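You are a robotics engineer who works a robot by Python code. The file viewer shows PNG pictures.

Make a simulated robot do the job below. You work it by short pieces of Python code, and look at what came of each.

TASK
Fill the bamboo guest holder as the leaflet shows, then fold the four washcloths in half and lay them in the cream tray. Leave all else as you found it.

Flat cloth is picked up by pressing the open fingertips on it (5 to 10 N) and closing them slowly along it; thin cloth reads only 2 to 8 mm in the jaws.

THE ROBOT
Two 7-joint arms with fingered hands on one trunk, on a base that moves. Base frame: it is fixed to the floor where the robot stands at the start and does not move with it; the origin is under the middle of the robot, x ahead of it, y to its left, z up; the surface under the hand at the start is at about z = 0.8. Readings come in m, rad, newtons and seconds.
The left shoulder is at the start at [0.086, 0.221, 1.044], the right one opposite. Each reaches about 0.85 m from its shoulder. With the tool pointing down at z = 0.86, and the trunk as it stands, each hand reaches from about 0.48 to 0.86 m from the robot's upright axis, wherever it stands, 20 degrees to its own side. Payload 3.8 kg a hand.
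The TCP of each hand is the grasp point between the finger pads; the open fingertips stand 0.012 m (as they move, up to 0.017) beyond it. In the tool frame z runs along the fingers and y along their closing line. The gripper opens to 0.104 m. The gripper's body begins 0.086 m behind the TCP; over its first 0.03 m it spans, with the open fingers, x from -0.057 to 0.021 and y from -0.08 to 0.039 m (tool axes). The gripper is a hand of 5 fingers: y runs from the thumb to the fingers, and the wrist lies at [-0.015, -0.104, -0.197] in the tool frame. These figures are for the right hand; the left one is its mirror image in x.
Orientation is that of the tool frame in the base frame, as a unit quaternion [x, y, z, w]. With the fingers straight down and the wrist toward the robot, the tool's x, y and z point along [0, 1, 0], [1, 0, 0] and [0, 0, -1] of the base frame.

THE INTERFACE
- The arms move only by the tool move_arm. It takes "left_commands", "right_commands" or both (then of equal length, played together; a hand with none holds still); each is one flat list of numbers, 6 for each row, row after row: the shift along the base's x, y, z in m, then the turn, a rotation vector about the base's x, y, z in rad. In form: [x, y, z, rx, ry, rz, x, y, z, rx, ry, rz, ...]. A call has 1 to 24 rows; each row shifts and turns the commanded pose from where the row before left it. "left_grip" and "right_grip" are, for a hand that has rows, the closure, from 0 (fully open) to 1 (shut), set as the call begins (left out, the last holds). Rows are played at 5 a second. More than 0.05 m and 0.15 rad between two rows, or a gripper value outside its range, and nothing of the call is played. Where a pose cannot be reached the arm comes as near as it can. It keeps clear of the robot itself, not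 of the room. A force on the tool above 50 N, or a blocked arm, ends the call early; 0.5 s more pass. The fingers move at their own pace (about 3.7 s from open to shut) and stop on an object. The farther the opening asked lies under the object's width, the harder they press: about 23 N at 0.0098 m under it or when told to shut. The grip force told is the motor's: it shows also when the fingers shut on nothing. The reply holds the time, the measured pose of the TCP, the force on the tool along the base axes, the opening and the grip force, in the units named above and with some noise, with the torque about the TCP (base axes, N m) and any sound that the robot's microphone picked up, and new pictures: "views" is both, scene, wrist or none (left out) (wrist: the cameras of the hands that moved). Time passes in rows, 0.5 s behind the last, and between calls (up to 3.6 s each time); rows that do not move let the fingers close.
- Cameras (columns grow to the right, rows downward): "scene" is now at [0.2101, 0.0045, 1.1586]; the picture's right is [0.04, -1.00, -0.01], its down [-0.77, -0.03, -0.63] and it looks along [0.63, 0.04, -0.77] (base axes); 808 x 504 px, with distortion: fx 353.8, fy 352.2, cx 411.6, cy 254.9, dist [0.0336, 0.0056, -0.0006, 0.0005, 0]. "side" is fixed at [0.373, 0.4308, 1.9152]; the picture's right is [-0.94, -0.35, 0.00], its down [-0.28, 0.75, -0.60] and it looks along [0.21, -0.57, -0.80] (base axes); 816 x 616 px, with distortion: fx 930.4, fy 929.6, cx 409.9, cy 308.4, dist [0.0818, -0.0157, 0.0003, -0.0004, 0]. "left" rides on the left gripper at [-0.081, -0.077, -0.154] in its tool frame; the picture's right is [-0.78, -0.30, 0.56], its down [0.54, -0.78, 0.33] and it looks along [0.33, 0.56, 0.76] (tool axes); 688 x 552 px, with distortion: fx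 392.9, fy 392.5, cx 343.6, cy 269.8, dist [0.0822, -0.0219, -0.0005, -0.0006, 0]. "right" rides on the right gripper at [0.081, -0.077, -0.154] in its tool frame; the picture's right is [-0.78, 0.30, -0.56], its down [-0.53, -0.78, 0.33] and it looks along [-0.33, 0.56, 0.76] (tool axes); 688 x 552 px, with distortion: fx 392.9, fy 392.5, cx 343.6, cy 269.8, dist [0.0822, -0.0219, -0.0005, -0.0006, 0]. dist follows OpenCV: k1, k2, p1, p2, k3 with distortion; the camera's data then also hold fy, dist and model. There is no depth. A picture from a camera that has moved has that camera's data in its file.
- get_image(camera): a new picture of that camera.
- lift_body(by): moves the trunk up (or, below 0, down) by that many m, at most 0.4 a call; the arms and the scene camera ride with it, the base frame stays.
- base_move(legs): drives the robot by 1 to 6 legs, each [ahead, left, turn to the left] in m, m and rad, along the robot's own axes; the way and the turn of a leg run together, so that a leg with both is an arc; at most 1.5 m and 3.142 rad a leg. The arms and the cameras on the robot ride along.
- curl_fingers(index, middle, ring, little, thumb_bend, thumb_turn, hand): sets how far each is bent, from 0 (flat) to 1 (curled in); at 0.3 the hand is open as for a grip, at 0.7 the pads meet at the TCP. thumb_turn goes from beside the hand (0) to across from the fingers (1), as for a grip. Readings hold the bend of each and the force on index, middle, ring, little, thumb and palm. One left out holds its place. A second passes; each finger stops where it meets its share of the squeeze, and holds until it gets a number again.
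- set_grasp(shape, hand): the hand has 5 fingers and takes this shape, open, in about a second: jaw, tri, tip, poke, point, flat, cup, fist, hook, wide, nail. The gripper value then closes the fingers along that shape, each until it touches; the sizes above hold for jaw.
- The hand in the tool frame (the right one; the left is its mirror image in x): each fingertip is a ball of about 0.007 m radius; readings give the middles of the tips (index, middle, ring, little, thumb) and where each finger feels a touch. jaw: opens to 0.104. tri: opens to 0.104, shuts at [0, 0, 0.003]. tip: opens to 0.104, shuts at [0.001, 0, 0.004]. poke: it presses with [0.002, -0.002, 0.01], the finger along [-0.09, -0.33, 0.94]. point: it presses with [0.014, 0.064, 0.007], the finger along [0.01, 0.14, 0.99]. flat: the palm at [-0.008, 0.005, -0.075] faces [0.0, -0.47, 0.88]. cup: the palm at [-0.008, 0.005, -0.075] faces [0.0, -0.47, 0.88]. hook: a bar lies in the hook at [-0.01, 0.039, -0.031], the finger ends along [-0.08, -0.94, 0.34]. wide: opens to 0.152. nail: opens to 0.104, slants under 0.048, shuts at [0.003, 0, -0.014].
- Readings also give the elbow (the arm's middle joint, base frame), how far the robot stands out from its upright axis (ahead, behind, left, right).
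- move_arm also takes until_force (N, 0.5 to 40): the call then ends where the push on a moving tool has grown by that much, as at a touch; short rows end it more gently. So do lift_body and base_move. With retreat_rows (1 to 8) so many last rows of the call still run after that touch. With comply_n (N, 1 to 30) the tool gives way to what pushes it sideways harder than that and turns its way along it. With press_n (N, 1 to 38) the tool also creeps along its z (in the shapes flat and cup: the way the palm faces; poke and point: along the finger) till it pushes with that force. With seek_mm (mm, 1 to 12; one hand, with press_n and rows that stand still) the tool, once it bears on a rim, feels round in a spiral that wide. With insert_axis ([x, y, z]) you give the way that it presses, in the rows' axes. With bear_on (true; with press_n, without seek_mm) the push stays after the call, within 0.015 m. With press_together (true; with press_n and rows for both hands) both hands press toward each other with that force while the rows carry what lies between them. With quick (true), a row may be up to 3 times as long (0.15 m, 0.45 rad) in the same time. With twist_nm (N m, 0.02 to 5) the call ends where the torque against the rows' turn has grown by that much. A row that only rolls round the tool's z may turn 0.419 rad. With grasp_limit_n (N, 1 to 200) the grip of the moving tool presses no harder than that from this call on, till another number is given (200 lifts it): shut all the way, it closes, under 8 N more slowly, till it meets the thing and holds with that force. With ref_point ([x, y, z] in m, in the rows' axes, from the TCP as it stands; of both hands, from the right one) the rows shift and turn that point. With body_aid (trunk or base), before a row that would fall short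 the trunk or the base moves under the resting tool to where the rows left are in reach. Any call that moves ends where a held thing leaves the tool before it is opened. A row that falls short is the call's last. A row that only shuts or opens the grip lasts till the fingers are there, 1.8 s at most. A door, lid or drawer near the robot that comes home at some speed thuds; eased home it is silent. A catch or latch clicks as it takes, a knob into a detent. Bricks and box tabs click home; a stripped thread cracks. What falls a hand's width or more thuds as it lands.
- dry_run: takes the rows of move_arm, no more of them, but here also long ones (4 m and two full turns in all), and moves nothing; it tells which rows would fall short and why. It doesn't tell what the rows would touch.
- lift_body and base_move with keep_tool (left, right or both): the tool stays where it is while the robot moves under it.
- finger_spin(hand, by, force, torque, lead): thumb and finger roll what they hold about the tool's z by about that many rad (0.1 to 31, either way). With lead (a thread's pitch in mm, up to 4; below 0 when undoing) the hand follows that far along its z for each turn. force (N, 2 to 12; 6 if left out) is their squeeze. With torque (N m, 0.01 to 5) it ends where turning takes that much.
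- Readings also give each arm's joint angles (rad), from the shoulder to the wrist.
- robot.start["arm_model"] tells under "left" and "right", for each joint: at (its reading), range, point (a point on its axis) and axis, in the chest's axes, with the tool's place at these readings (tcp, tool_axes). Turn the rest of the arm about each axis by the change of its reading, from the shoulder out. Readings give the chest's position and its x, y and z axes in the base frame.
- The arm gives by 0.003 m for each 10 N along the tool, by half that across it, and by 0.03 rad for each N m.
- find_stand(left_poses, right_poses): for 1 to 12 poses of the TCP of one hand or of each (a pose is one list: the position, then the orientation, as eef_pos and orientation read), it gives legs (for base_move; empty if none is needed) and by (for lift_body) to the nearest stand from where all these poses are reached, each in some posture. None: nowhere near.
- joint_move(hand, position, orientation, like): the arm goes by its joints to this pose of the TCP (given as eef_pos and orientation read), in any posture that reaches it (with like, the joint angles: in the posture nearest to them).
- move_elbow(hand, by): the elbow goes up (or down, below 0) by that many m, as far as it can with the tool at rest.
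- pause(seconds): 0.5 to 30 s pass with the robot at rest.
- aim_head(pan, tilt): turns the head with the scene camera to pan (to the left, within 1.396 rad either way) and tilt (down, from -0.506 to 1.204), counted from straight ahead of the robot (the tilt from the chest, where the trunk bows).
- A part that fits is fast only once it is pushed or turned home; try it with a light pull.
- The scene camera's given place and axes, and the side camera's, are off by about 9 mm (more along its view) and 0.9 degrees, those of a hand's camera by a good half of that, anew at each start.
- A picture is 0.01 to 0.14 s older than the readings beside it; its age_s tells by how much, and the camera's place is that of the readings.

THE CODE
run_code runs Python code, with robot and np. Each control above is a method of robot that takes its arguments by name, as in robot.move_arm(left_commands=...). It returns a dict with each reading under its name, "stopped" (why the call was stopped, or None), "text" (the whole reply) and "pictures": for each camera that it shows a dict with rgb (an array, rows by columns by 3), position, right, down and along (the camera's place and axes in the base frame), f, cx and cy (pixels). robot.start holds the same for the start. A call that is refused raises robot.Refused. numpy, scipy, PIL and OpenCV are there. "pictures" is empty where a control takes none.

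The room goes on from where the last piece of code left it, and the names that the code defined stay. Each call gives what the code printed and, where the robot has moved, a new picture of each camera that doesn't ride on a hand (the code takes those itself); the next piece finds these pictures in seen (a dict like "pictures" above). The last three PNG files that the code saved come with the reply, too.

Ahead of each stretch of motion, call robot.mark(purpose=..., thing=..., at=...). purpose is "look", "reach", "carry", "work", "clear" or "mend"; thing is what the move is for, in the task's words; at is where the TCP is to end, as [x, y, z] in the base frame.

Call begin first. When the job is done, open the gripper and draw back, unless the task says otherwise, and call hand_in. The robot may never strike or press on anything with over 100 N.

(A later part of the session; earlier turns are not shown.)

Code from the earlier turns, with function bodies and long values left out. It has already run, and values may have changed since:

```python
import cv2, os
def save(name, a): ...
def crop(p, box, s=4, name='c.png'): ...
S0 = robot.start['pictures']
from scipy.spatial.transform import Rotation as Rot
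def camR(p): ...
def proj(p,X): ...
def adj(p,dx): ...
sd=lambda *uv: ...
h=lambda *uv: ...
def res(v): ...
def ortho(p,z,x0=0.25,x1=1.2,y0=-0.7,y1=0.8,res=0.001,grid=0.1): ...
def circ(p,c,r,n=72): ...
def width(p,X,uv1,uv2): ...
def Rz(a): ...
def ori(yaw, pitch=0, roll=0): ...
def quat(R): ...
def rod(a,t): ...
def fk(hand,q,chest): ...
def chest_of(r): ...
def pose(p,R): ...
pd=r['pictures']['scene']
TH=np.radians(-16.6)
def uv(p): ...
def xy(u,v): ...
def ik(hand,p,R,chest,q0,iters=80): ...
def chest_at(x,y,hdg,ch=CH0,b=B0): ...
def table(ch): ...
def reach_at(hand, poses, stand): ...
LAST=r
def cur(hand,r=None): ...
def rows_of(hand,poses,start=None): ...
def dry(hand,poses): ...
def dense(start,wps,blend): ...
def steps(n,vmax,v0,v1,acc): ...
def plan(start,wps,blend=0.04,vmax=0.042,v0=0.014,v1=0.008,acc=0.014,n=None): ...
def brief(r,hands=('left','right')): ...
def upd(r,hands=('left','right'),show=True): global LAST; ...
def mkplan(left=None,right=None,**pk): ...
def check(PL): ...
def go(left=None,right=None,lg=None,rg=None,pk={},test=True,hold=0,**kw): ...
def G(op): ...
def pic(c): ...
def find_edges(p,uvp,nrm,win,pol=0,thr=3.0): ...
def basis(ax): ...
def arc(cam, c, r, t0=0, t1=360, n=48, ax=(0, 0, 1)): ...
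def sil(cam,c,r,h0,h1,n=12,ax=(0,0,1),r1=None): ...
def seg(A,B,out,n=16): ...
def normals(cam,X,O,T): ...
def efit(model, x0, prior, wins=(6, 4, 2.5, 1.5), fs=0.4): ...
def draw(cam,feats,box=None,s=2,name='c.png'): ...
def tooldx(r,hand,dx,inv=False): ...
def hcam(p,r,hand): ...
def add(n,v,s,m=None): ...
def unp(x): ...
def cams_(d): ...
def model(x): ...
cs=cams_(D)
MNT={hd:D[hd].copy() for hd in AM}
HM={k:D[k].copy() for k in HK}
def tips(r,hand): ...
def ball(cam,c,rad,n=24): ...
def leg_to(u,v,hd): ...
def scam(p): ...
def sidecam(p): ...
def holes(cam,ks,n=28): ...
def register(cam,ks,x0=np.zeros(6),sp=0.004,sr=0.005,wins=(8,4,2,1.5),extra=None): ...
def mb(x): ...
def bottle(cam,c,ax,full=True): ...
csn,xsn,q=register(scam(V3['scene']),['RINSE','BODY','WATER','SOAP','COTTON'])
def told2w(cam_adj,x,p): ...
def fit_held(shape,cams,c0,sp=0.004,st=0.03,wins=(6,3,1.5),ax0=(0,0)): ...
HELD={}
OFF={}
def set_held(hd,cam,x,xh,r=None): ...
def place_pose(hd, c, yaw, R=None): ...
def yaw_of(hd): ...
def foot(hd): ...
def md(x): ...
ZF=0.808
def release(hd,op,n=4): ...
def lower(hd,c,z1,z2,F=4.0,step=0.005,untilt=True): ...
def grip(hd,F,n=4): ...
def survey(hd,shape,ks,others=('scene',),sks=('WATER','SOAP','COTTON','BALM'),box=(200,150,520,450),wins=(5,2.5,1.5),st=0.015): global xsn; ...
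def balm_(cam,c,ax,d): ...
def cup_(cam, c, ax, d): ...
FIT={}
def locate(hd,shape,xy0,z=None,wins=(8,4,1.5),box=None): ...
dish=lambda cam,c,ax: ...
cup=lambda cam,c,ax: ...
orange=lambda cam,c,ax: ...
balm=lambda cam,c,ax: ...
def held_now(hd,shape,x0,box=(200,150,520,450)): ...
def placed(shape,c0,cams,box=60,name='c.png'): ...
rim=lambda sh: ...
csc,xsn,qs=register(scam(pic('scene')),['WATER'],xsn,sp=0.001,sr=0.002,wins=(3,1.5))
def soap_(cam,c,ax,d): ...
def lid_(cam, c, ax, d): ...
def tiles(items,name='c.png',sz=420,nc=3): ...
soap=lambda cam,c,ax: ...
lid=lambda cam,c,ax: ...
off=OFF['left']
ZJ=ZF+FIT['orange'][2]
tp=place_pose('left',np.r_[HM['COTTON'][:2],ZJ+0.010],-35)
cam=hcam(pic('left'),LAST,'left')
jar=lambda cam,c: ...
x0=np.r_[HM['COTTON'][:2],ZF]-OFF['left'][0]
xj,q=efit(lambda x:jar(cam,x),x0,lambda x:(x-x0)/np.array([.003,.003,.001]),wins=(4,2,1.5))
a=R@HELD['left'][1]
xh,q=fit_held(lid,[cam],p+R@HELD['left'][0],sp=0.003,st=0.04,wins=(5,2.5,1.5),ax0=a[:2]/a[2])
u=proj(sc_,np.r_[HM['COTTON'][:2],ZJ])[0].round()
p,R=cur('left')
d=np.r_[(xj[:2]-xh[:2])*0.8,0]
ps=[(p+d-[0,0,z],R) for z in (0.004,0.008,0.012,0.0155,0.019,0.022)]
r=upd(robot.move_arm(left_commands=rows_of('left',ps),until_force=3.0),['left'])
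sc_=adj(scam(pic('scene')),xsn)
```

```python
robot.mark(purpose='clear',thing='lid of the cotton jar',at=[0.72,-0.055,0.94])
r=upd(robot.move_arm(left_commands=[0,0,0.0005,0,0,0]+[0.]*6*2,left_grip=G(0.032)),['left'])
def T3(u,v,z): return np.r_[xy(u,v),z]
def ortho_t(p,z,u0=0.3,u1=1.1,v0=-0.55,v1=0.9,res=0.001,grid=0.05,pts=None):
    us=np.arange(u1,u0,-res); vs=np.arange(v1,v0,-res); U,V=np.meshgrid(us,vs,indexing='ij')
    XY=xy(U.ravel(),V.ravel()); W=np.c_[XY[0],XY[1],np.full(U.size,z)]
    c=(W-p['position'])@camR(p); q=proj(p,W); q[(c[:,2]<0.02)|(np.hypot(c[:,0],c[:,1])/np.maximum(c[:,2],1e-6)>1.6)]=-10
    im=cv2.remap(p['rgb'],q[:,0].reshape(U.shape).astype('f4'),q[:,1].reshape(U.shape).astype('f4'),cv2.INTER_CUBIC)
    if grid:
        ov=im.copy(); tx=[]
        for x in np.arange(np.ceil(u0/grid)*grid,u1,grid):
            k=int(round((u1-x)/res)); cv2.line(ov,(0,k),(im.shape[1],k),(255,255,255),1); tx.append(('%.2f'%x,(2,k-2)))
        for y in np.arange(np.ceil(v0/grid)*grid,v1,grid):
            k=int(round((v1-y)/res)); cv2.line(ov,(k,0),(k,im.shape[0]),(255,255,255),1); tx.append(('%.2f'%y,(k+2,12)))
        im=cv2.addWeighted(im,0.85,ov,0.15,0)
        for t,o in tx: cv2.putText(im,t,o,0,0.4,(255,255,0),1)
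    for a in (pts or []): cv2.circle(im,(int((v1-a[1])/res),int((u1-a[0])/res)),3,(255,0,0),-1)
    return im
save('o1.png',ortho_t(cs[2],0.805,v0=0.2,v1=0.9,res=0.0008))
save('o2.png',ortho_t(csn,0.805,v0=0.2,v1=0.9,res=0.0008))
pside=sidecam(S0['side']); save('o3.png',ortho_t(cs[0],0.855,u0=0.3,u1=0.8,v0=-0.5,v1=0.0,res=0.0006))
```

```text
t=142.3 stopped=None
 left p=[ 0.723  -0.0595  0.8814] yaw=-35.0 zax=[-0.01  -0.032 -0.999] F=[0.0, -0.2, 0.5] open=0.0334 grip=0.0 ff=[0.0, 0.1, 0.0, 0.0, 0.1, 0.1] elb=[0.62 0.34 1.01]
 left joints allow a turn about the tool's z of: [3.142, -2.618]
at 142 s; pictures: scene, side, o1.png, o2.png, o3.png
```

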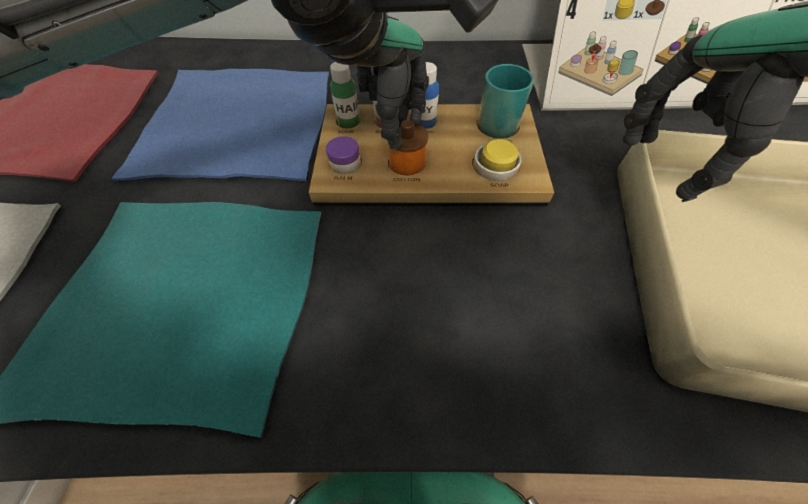

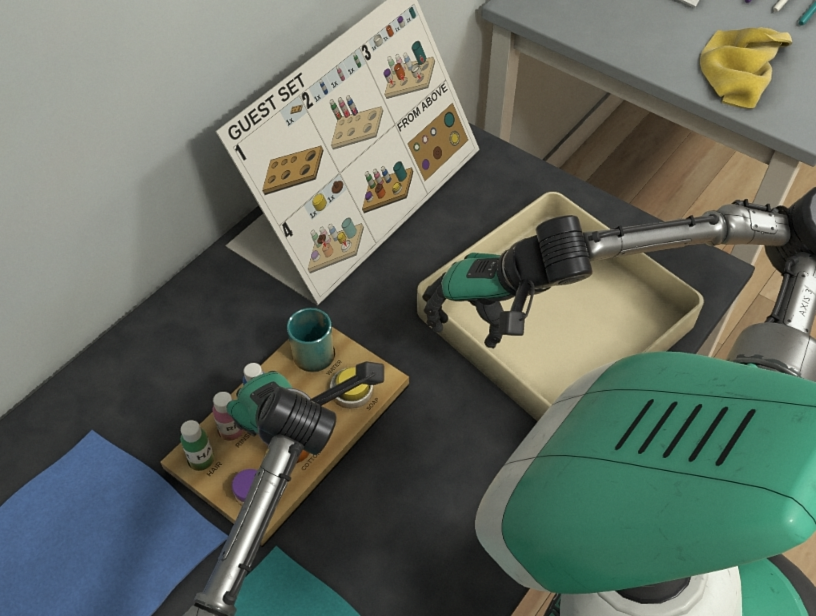

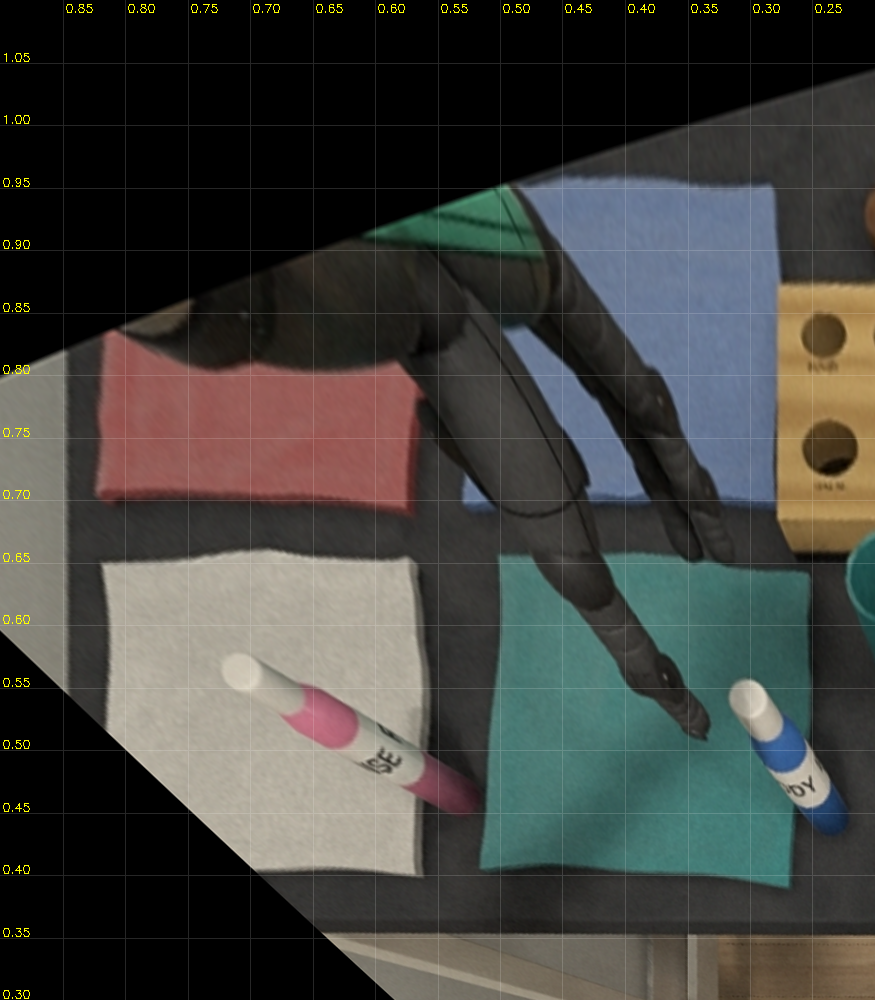

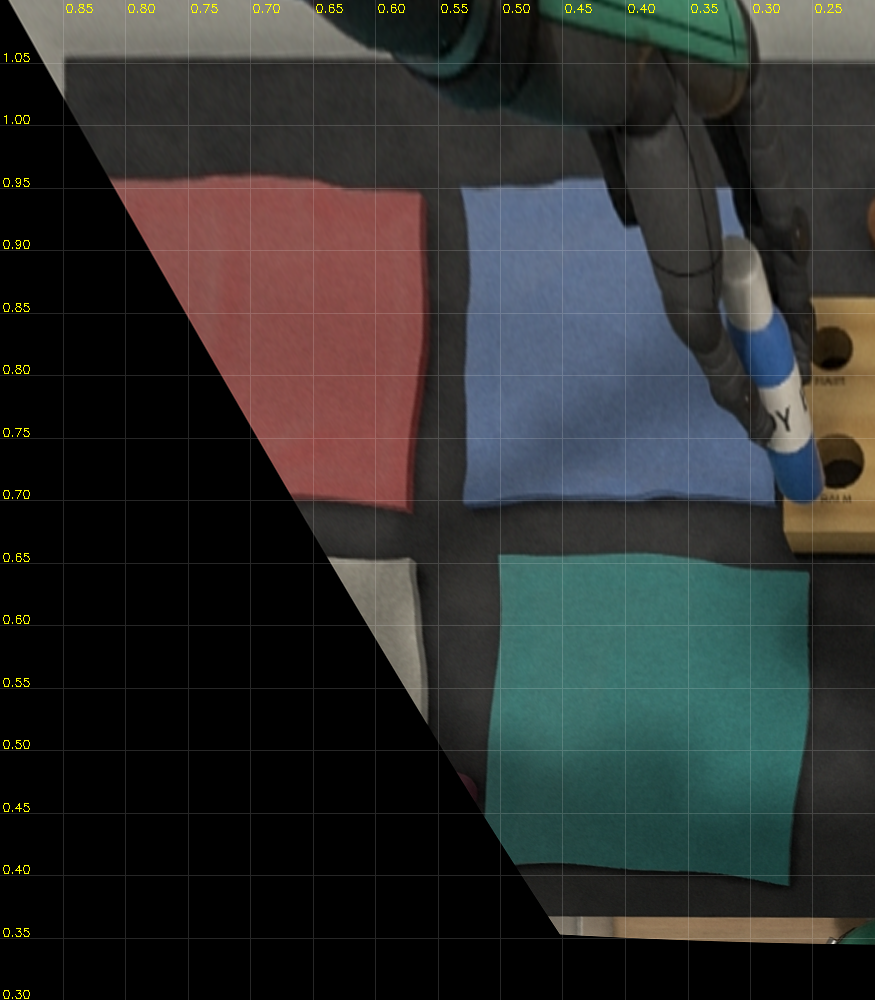

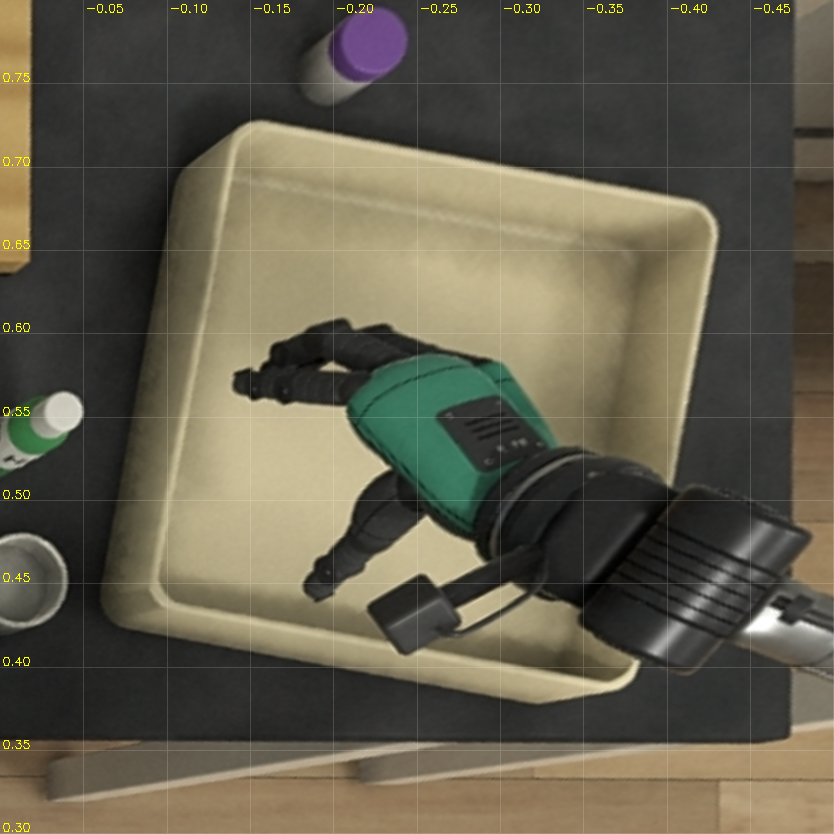

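```python
a=ortho_t(adj(pd,MNT['scene']),0.0,u0=-0.7,u1=0.9,v0=-1.2,v1=1.3,res=0.0025,grid=0.2); b_=ortho_t(cs[0],0.0,u0=-0.7,u1=0.9,v0=-1.2,v1=1.3,res=0.0025,grid=0.2)
save('o1.png',np.vstack([a,b_]))
def pair(c,z,ang,sep=0.19,yin=4,roll=4,pitch=0,dz=0):
    # c: (u,v) middle between the pinches; ang: formation heading in table axes (deg)
    yaw=np.degrees(TH)+ang; lat=Rz(np.radians(yaw))@[0,1,0]; m=T3(*c,z)
    Rb=Rz(np.radians(yaw))@Rot.from_rotvec([0,-np.radians(pitch),0]).as_matrix()
    return {'left':(m+lat*sep/2,Rb@ori(-yin,0,-roll)),'right':(m-lat*sep/2,Rb@ori(yin,0,roll))}
def campos(hd,pz): return pz[0]+pz[1]@[0.081*(1 if hd=='right' else -1),-0.077,-0.154]
for sep,yin,roll in ((0.22,0,0),(0.2,0,0),(0.2,3,3),(0.19,4,4),(0.18,4,4),(0.18,6,6),(0.17,6,6)):
    F=pair((0.157+0.52,0.144),0.96,0,sep,yin,roll)
    t=check(mkplan(left=[(cur('left')[0]+[0,0,0.07],cur('left')[1]),F['left']],right=[F['right']]))
    print(sep,yin,roll,round(float(np.linalg.norm(campos('left',F['left'])-campos('right',F['right']))),3),t[:300])
```

```text
0.22 0 0 0.058 every row is in reach
0.2 0 0 0.038 every row is in reach
0.2 3 3 0.063 every row is in reach
0.19 4 4 0.061 every row is in reach
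0.18 4 4 0.051 every row is in reach
0.18 6 6 0.068 every row is in reach
0.17 6 6 0.058 every row is in reach
at 142 s; pictures: scene, side, o1.png
```

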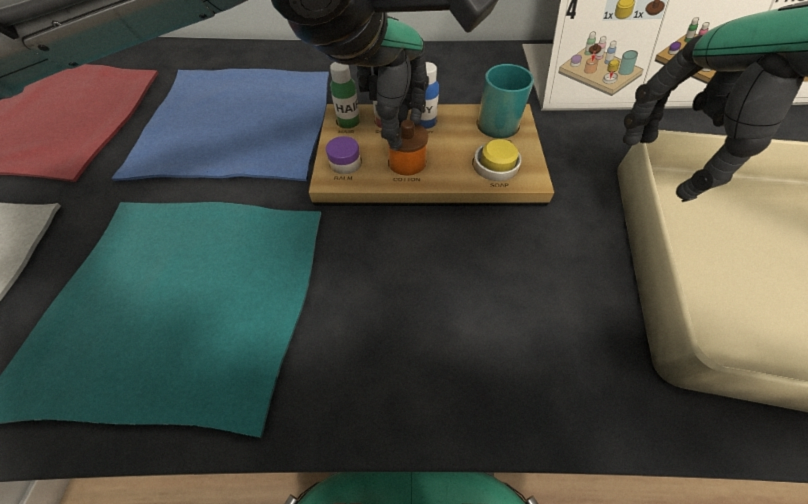

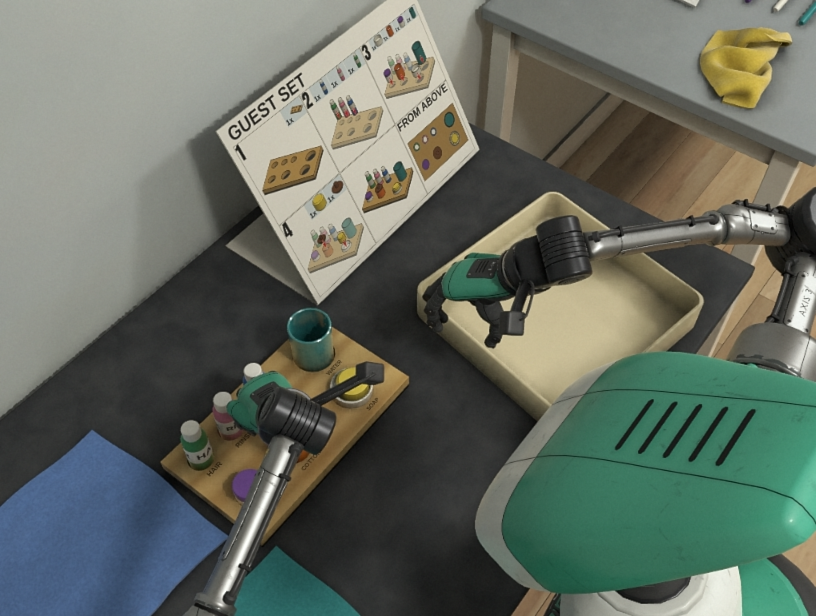

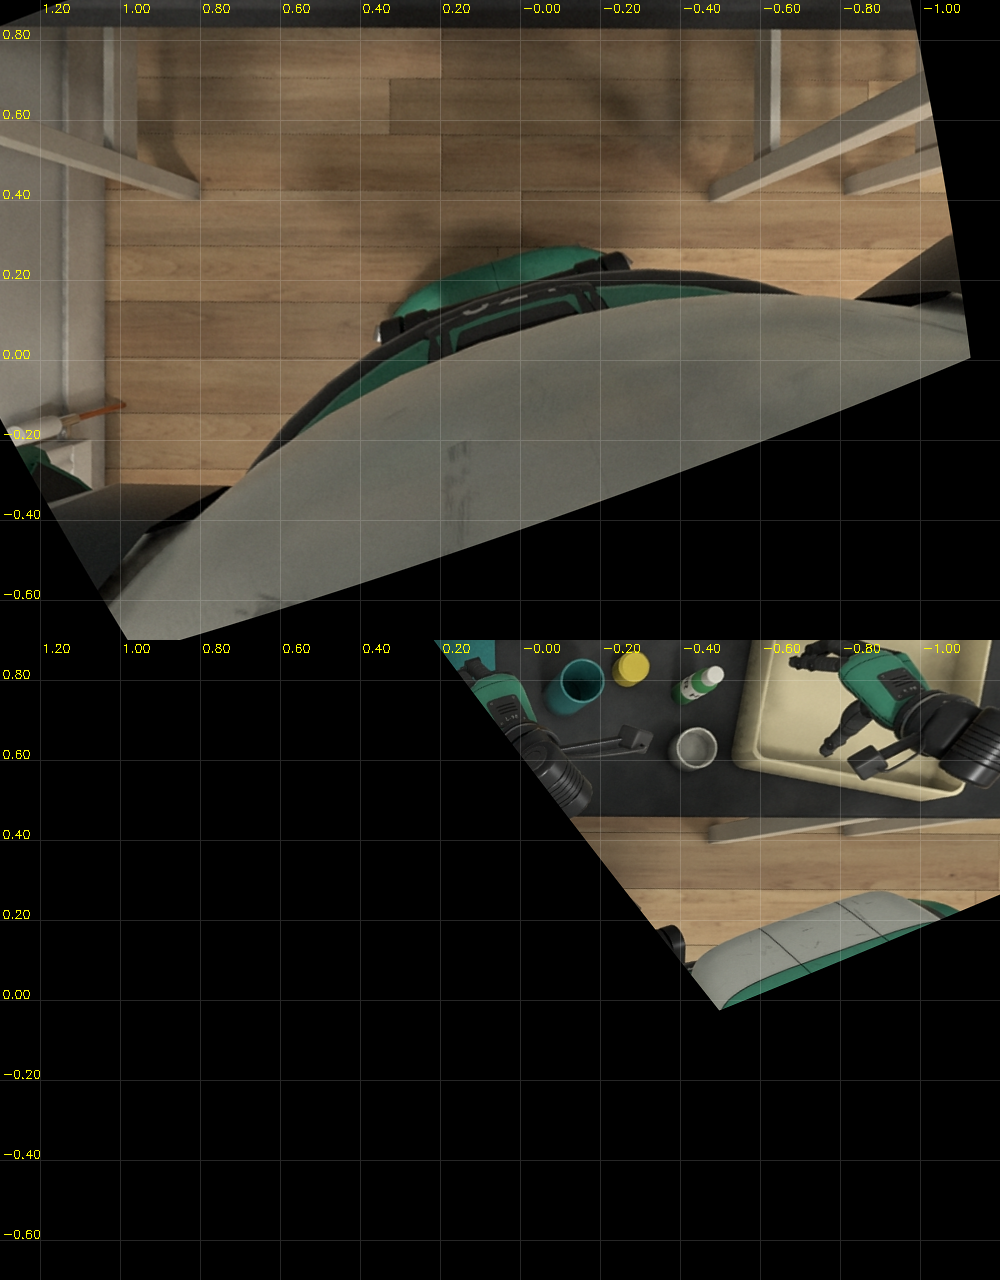

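```python
def stand():
    b=LAST['robot x, y, heading']; return np.r_[uv(b[:2]),np.degrees(b[2]-TH)]
def rel(ahead,left,st=None):
    st=stand() if st is None else st; a=np.radians(st[2]); return st[:2]+ahead*np.array([np.cos(a),np.sin(a)])+left*np.array([-np.sin(a),np.cos(a)])
def gap(PL): return min(float(np.linalg.norm(campos('left',a)-campos('right',b))) for a,b in zip(PL['left'],PL['right']))
def run(PL,lg=None,rg=None,test=True,hold=0,mingap=0.062,show=True,**kw):
    if len(PL)==2: assert gap(PL)>mingap, gap(PL)
    if test:
        t=check(PL)
        if 'every row is in reach' not in t or 'fall short' in t: raise RuntimeError(t)
    RW={k:rows_of(k,v)+[0.0]*6*hold for k,v in PL.items()}; n=len(next(iter(RW.values())))//6
    for i in range(0,n,24):
        a={k+'_commands':v[6*i:6*(i+24)] for k,v in RW.items()}
        if i==0:
            if lg is not None: a['left_grip']=float(lg)
            if rg is not None: a['right_grip']=float(rg)
        r=robot.move_arm(**a,**kw)
        if r['stopped']: break
    return upd(r,list(PL),show)
st=stand(); F=pair(rel(0.50,0.09),0.925,st[2],0.225,5,5)
p,R=cur('left')
PL=mkplan(left=[(p+[-0.002,0,0.055],R),F['left']],right=[F['right']],blend=0.025,v0=0.012); print(gap(PL),len(PL['left']))
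TEAL=np.array([0.527,0.383]); ang=-3.0
st1=np.r_[rel(-0.50,-0.09,np.r_[TEAL,ang]),ang]; print(st1)
robot.mark(purpose='reach',thing='teal washcloth',at=list(map(float,pair(TEAL,0.818,ang)['left'][0])))
r=run(PL,lg=G(0.06),rg=G(0.06))
def drive(*sts):
    b=np.array(LAST['robot x, y, heading']); legs=[]
    for s in sts:
        t=np.r_[xy(s[0],s[1]),TH+np.radians(s[2])]; th=t[2]-b[2]
        d=Rz(-b[2]-th/2)@np.r_[t[:2]-b[:2],0]*(1 if abs(th)<1e-6 else (th/2)/np.sin(th/2)); legs.append([float(d[0]),float(d[1]),float(th)]); b=t
    r=upd(robot.base_move(legs=legs)); print('stand',stand(),r['stands out']); return r
r=drive(st1)
V={c:pic(c) for c in ('left','right','scene')}; V['r']=LAST
save('l.png',np.hstack([V['left']['rgb'],V['right']['rgb']]))
```

```text
0.10197808295109906 10
[ 0.023   0.3193 -3.    ]
t=144.7 stopped=None
 left p=[0.7291 0.1413 0.9249] yaw=-22.1 zax=[-0.031 -0.083 -0.996] F=[0.1, -0.2, 0.1] open=0.0578 grip=0.0 ff=[0.0, 0.0, 0.0, 0.1, 0.0, 0.0] elb=[0.52 0.5  1.03]
 right p=[ 0.6639 -0.0738  0.9248] yaw=-12.1 zax=[ 0.019  0.087 -0.996] F=[-0.1, 0.2, 0.1] open=0.0598 grip=0.0 ff=[0.0, 0.0, 0.1, 0.0, 0.0, 0.0] elb=[ 0.38 -0.36  1.16]
 left joints allow a turn about the tool's z of: [3.665, -2.443] | right joints allow a turn about the tool's z of: [2.443, -3.84]
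t=147.0 stopped=None
 left p=[0.6521 0.3237 0.9255] yaw=-24.6 zax=[-0.034 -0.081 -0.996] F=[0.2, -0.1, 0.4] open=0.0578 grip=0.0 ff=[0.0, 0.0, 0.1, 0.0, 0.0, 0.0] elb=[0.46 0.69 1.03]
 right p=[0.5775 0.1121 0.9257] yaw=-14.6 zax=[ 0.025  0.085 -0.996] F=[-0.3, 0.3, 0.2] open=0.0598 grip=0.0 ff=[0.1, 0.0, 0.1, 0.0, 0.1, 0.0] elb=[ 0.28 -0.16  1.16]
stand [ 0.0248  0.3145 -2.5941] [0.57, 0.35, 0.56, 0.44]
at 147 s; pictures: scene, side, l.png
```

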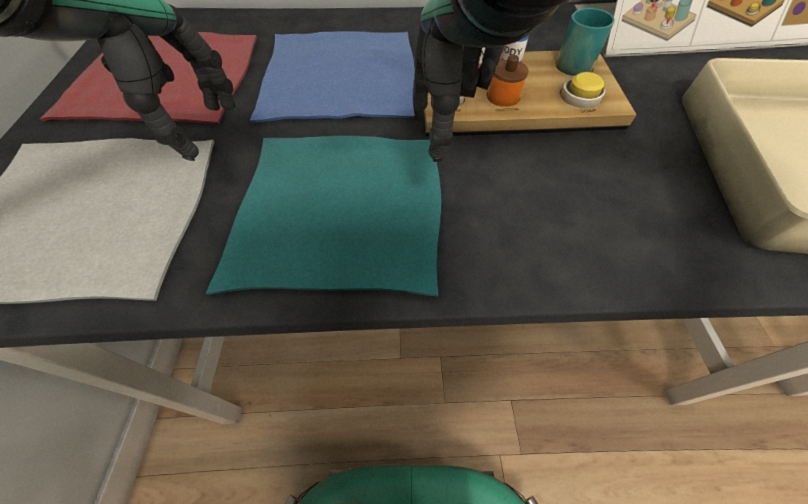

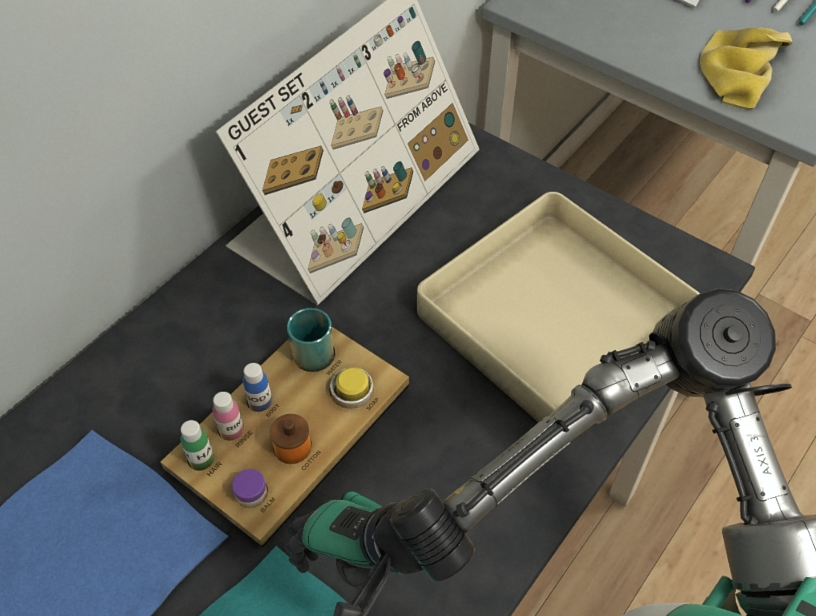

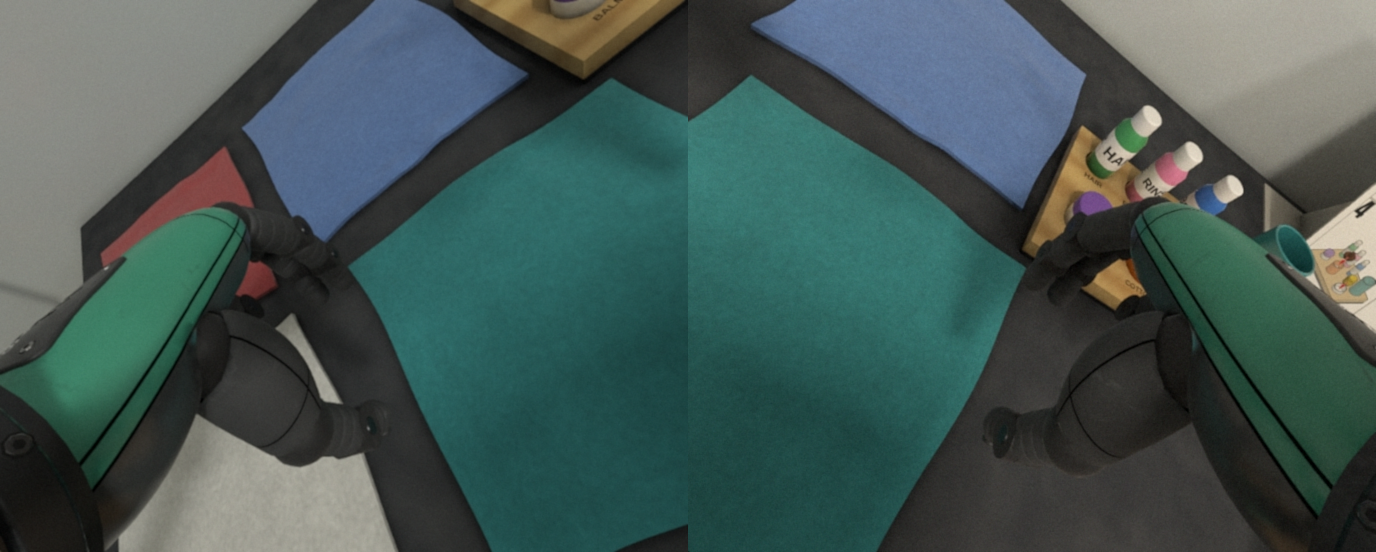

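```python
def cams_now():
    return dict(scene=scam(pic('scene')),left=hcam(pic('left'),LAST,'left'),right=hcam(pic('right'),LAST,'right'))
def show3(C,z,u0,u1,v0,v1,res=0.0007,name='o1.png',pts=None,keys=('left','scene','right')):
    save(name,np.hstack([ortho_t(C[k],z,u0,u1,v0,v1,res,pts=pts) for k in keys]))
C=cams_now()
show3(C,0.804,0.36,0.70,0.21,0.56)
def cloth_fit(cam,z,seed,half=0.16,tol=22):
    res=0.001; im=ortho_t(cam,z,seed[0]-half,seed[0]+half,seed[1]-half,seed[1]+half,res,grid=0)
    lab=cv2.cvtColor(cv2.GaussianBlur(im,(0,0),1),cv2.COLOR_RGB2LAB).astype('f4'); n=im.shape[0]
    c=np.median(lab[n//2-40:n//2+40,n//2-40:n//2+40].reshape(-1,3),0); bg=np.array([45,128,127.])
    w=np.array([0.25 if np.hypot(c[1]-128,c[2]-128)>12 else 1,1,1]); d=(c-bg)*w; t=((lab-bg)*w)@d/(d@d)
    m=(t>0.5).astype('u1'); m=cv2.morphologyEx(m,cv2.MORPH_OPEN,np.ones((3,3)))
    k,L=cv2.connectedComponents(m); m=(L==L[n//2,n//2]); rr,cc=np.nonzero(m)
    U=seed[0]+half-rr*res; Vv=seed[1]+half-cc*res; c0=np.array([U.mean(),Vv.mean()])
    cor=[np.array([U[i],Vv[i]]) for i in (np.argmax(a*(U-c0[0])+b*(Vv-c0[1])) for a,b in ((-1,-1),(-1,1),(1,1),(1,-1)))]
    zc=(U-c0[0])+1j*(Vv-c0[1]); an=np.degrees(np.angle(-(zc**4).sum())/4)
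    return c0,an,np.array(cor),m.sum()*res*res
print(cloth_fit(C['scene'],0.804,TEAL)); print(cloth_fit(csn,0.804,TEAL))
```

```text
(array([0.5277, 0.3838]), np.float64(-4.025238795496527), array([[0.391, 0.272],
       [0.406, 0.517],
       [0.656, 0.5  ],
       [0.642, 0.262]]), np.float64(0.06145900000000001))
(array([0.5308, 0.3825]), np.float64(-4.107227217255913), array([[0.394, 0.272],
       [0.413, 0.491],
       [0.657, 0.501],
       [0.642, 0.256]]), np.float64(0.060941))
at 147 s; pictures: o1.png
```

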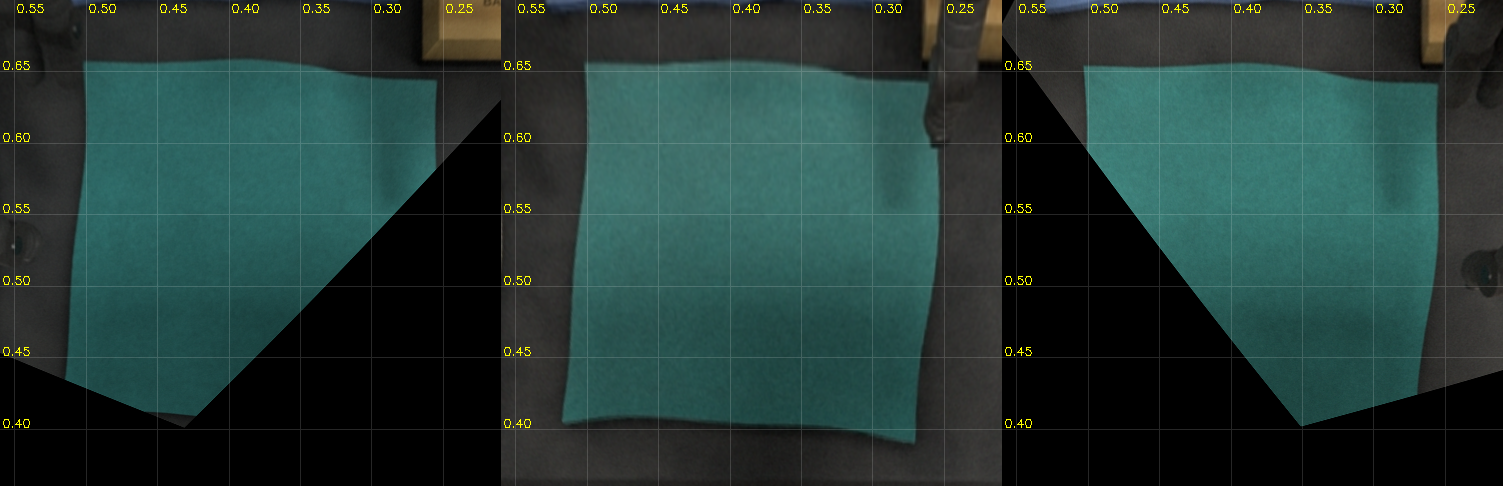

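```python
TEAL=np.array([0.528,0.381]); ang=-4.0; SEP=0.195
F=pair(TEAL,0.8235,ang,SEP,5,5); F1=pair(TEAL,0.85,ang,SEP,5,5)
PL=mkplan(left=[F1['left'],F['left']],right=[F1['right'],F['right']],blend=0.02,vmax=0.025,v0=0.01,v1=0.005,acc=0.008); print(gap(PL))
r=run(PL)
Z6=[0.]*6
r=upd(robot.move_arm(left_commands=Z6*6,right_commands=Z6*6,press_n=7.0))
print(r['left_fingertips'],r['right_fingertips'])
def look(name='h.png'):
    global C
    C=cams_now(); save(name,np.hstack([C['left']['rgb'],C['right']['rgb']]))
look()
```

```text
0.07439437574985777
t=148.8 stopped=None
 left p=[0.6494 0.3052 0.8233] yaw=-25.3 zax=[-0.036 -0.082 -0.996] F=[0.4, -0.2, -0.1] open=0.0578 grip=0.0 ff=[0.1, 0.0, 0.0, 0.0, 0.0, 0.0] elb=[0.46 0.69 1.  ]
 right p=[0.5812 0.1228 0.8231] yaw=-15.6 zax=[ 0.022  0.087 -0.996] F=[0.0, 0.2, 0.3] open=0.0598 grip=0.0 ff=[0.1, 0.1, 0.0, 0.0, 0.0, 0.0] elb=[ 0.31 -0.15  1.13]
 left joints allow a turn about the tool's z of: [3.665, -2.094] | right joints allow a turn about the tool's z of: [2.269, -0.873]
t=150.5 stopped=None
 left p=[0.6495 0.3042 0.8162] yaw=-25.3 zax=[-0.029 -0.082 -0.996] F=[0.8, -0.3, 7.5] open=0.0609 grip=0.2 ff=[0.0, 0.0, 0.0, 0.0, 0.1, 0.0] elb=[0.46 0.69 1.  ]
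 right p=[0.5811 0.123  0.8164] yaw=-15.7 zax=[ 0.03   0.083 -0.996] F=[-0.7, -1.0, 7.1] open=0.0604 grip=0.1 ff=[0.0, 0.0, 0.0, 0.0, 0.0, 0.0] elb=[ 0.32 -0.15  1.12]
 left joints allow a turn about the tool's z of: [3.665, -2.094] | right joints allow a turn about the tool's z of: [1.745, -0.873]
[[-0.0086, 0.0371, 0.004], [0.0093, 0.0368, 0.0042], [0.0246, -0.0064, -0.0548], [0.0369, -0.0082, -0.0619], [0.0002, -0.0365, 0.0029]] [[0.008, 0.0373, 0.0045], [-0.0085, 0.0365, 0.004], [-0.025, -0.0071, -0.0566], [-0.0369, -0.0081, -0.063], [-0.0001, -0.0394, 0.0024]]
at 151 s; pictures: scene, side, h.png
```

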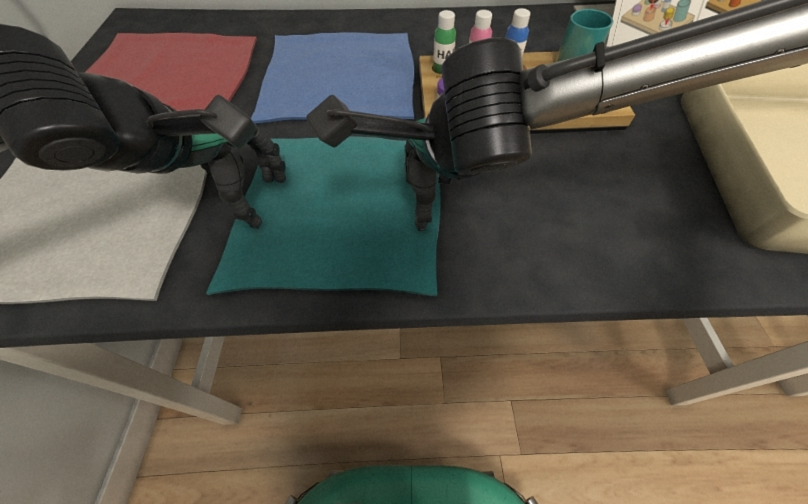

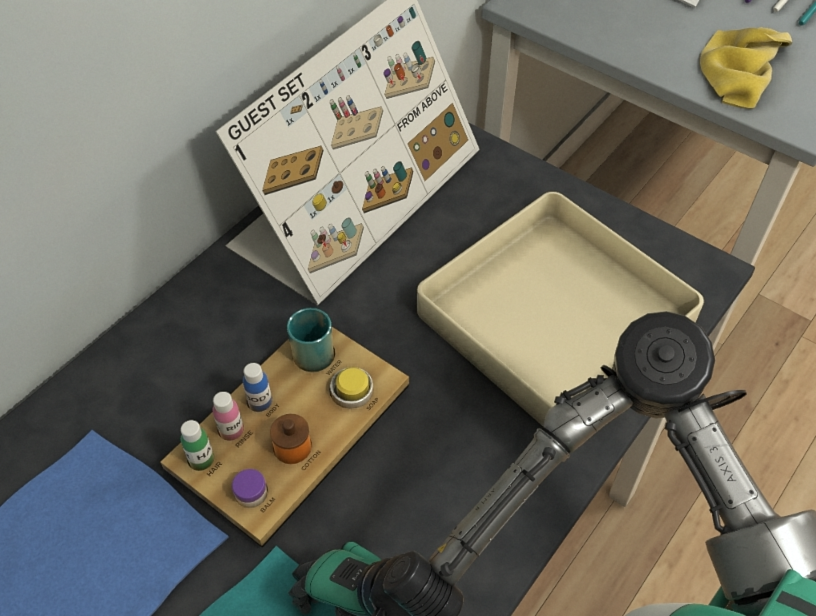

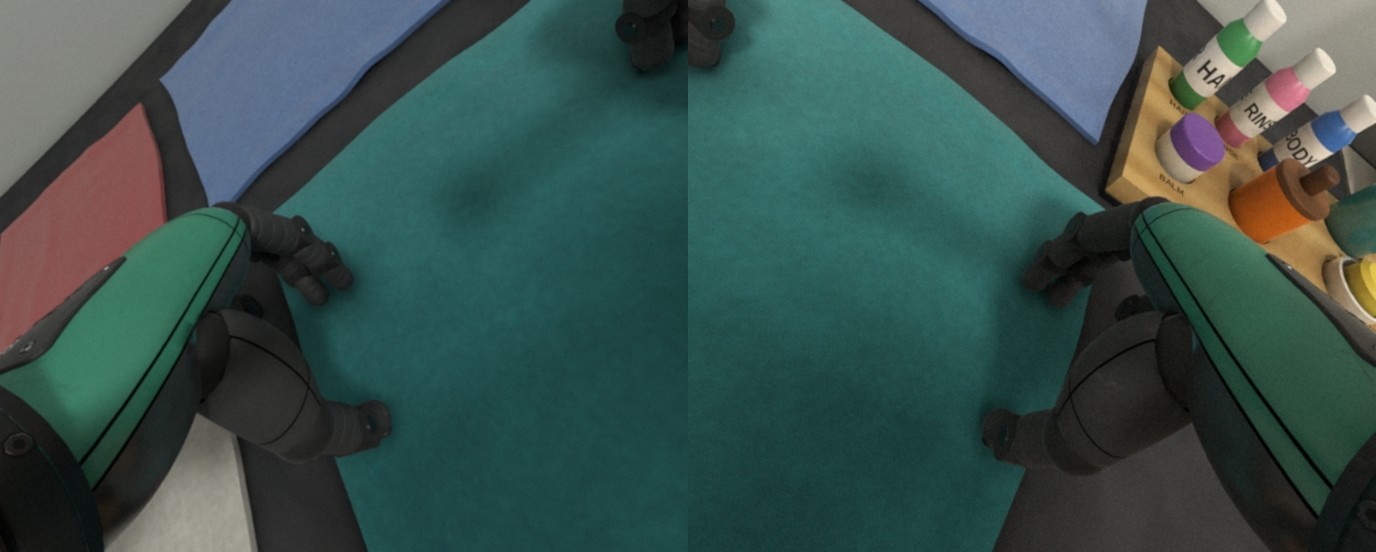

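```python
robot.mark(purpose='work',thing='teal washcloth',at=list(map(float,pair(TEAL,0.98,ang)['left'][0])))
r=upd(robot.move_arm(left_commands=Z6*13,right_commands=Z6*13,left_grip=1.0,right_grip=1.0,press_n=7.0,grasp_limit_n=200))
print(r['left_fingertips'],r['right_fingertips'])
look()
show3(C,0.804,0.36,0.70,0.21,0.56)
```

```text
t=156.4 stopped=None
 left p=[0.6475 0.3042 0.8141] yaw=-25.3 zax=[-0.033 -0.082 -0.996] F=[-1.7, 1.3, 8.6] open=0.0089 grip=23.0 ff=[0.1, 0.1, 0.1, 0.0, 0.0, 0.0] elb=[0.46 0.69 1.  ]
 right p=[0.5792 0.1248 0.816 ] yaw=-15.6 zax=[ 0.029  0.087 -0.996] F=[-1.9, 1.6, 5.9] open=0.0060 grip=22.5 ff=[0.0, 0.0, 0.0, 0.0, 0.0, 0.0] elb=[ 0.31 -0.15  1.12]
 left joints allow a turn about the tool's z of: [3.665, -2.094] | right joints allow a turn about the tool's z of: [1.745, -0.873]
[[-0.0092, 0.0016, 0.0039], [0.0089, 0.0143, -0.0007], [0.0247, -0.0031, -0.0654], [0.0367, -0.0061, -0.0713], [0.0008, -0.0075, -0.0001]] [[0.0061, -0.0063, 0.0007], [-0.0091, 0.0217, 0.0023], [-0.0255, -0.0039, -0.0663], [-0.0369, -0.0059, -0.0713], [-0.0036, 0.0052, -0.0022]]
at 156 s; pictures: scene, side, h.png, o1.png
```

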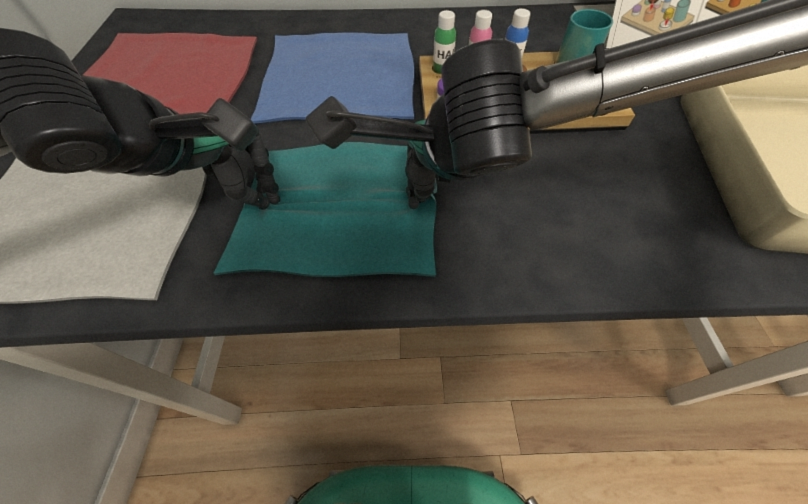

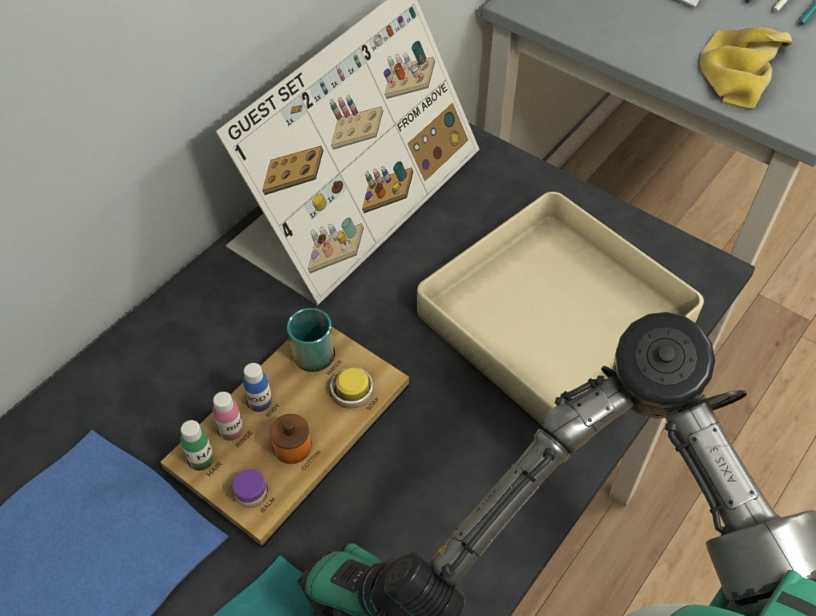

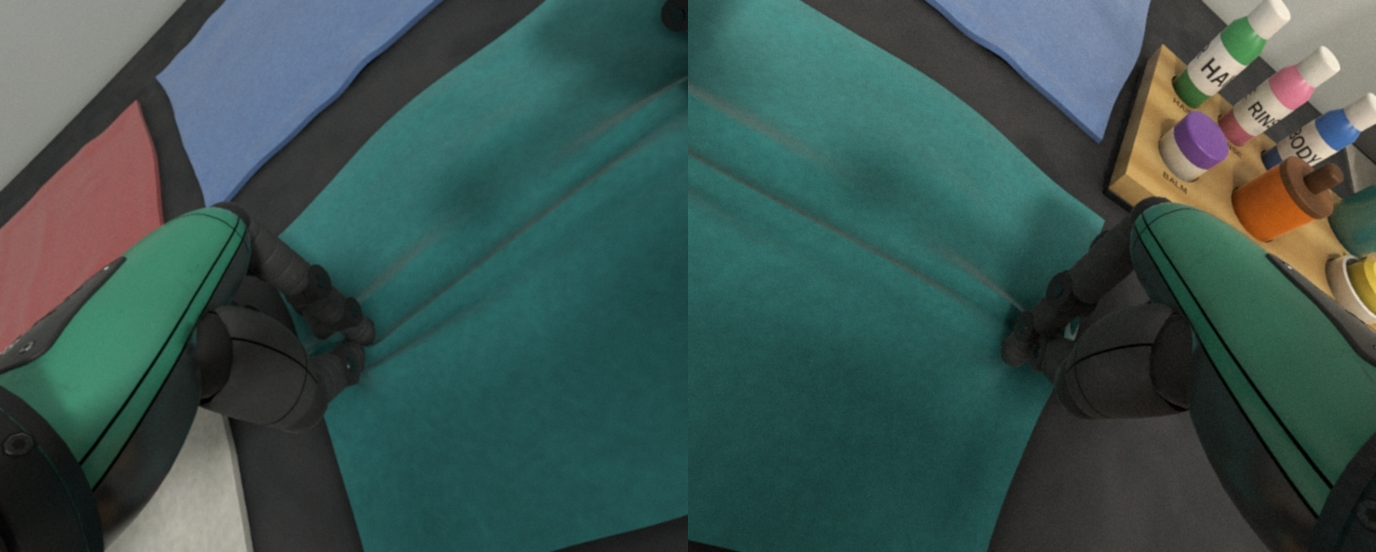

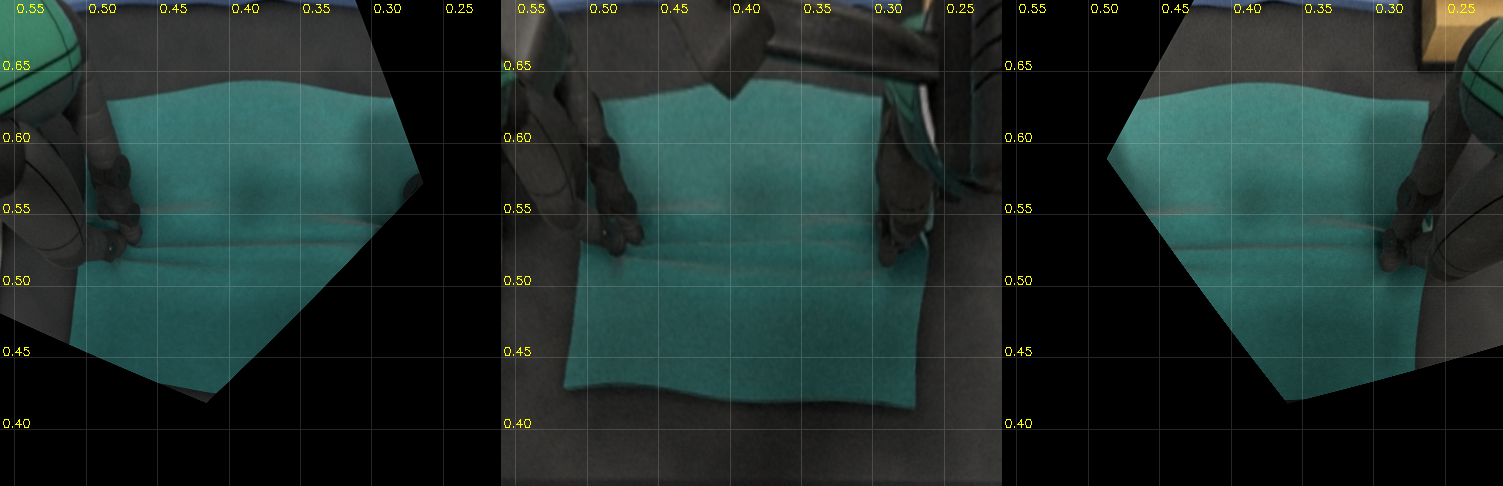

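```python
F=pair(TEAL,0.875,ang,SEP,5,5)
PL=mkplan(left=[F['left']],right=[F['right']],vmax=0.014,v0=0.004,v1=0.008,acc=0.004)
r=run(PL); print(r['left_fingertips'],r['right_fingertips'])
look()
```

```text
t=158.7 stopped=None
 left p=[0.6506 0.3054 0.8717] yaw=-25.8 zax=[-0.044 -0.077 -0.996] F=[0.0, -0.7, 0.0] open=0.0073 grip=23.1 ff=[0.1, 0.0, 0.0, 0.0, 0.0, 0.0] elb=[0.47 0.69 1.01]
 right p=[0.5827 0.1219 0.8711] yaw=-15.6 zax=[ 0.018  0.082 -0.996] F=[0.1, 0.5, 0.1] open=0.0057 grip=23.4 ff=[0.0, 0.0, 0.0, 0.0, 0.0, 0.0] elb=[ 0.3  -0.15  1.15]
 left joints allow a turn about the tool's z of: [3.665, -2.443] | right joints allow a turn about the tool's z of: [1.92, -4.014]
[[-0.0091, 0.0032, 0.0039], [0.0089, 0.0143, -0.0007], [0.0247, -0.0031, -0.0654], [0.0367, -0.0061, -0.0713], [0.0012, -0.0051, 0.0]] [[0.0067, -0.0065, 0.0008], [-0.0089, 0.0207, 0.0011], [-0.0255, -0.0039, -0.0663], [-0.0369, -0.0059, -0.0713], [-0.0033, 0.0045, -0.0034]]
at 159 s; pictures: scene, side, h.png
```

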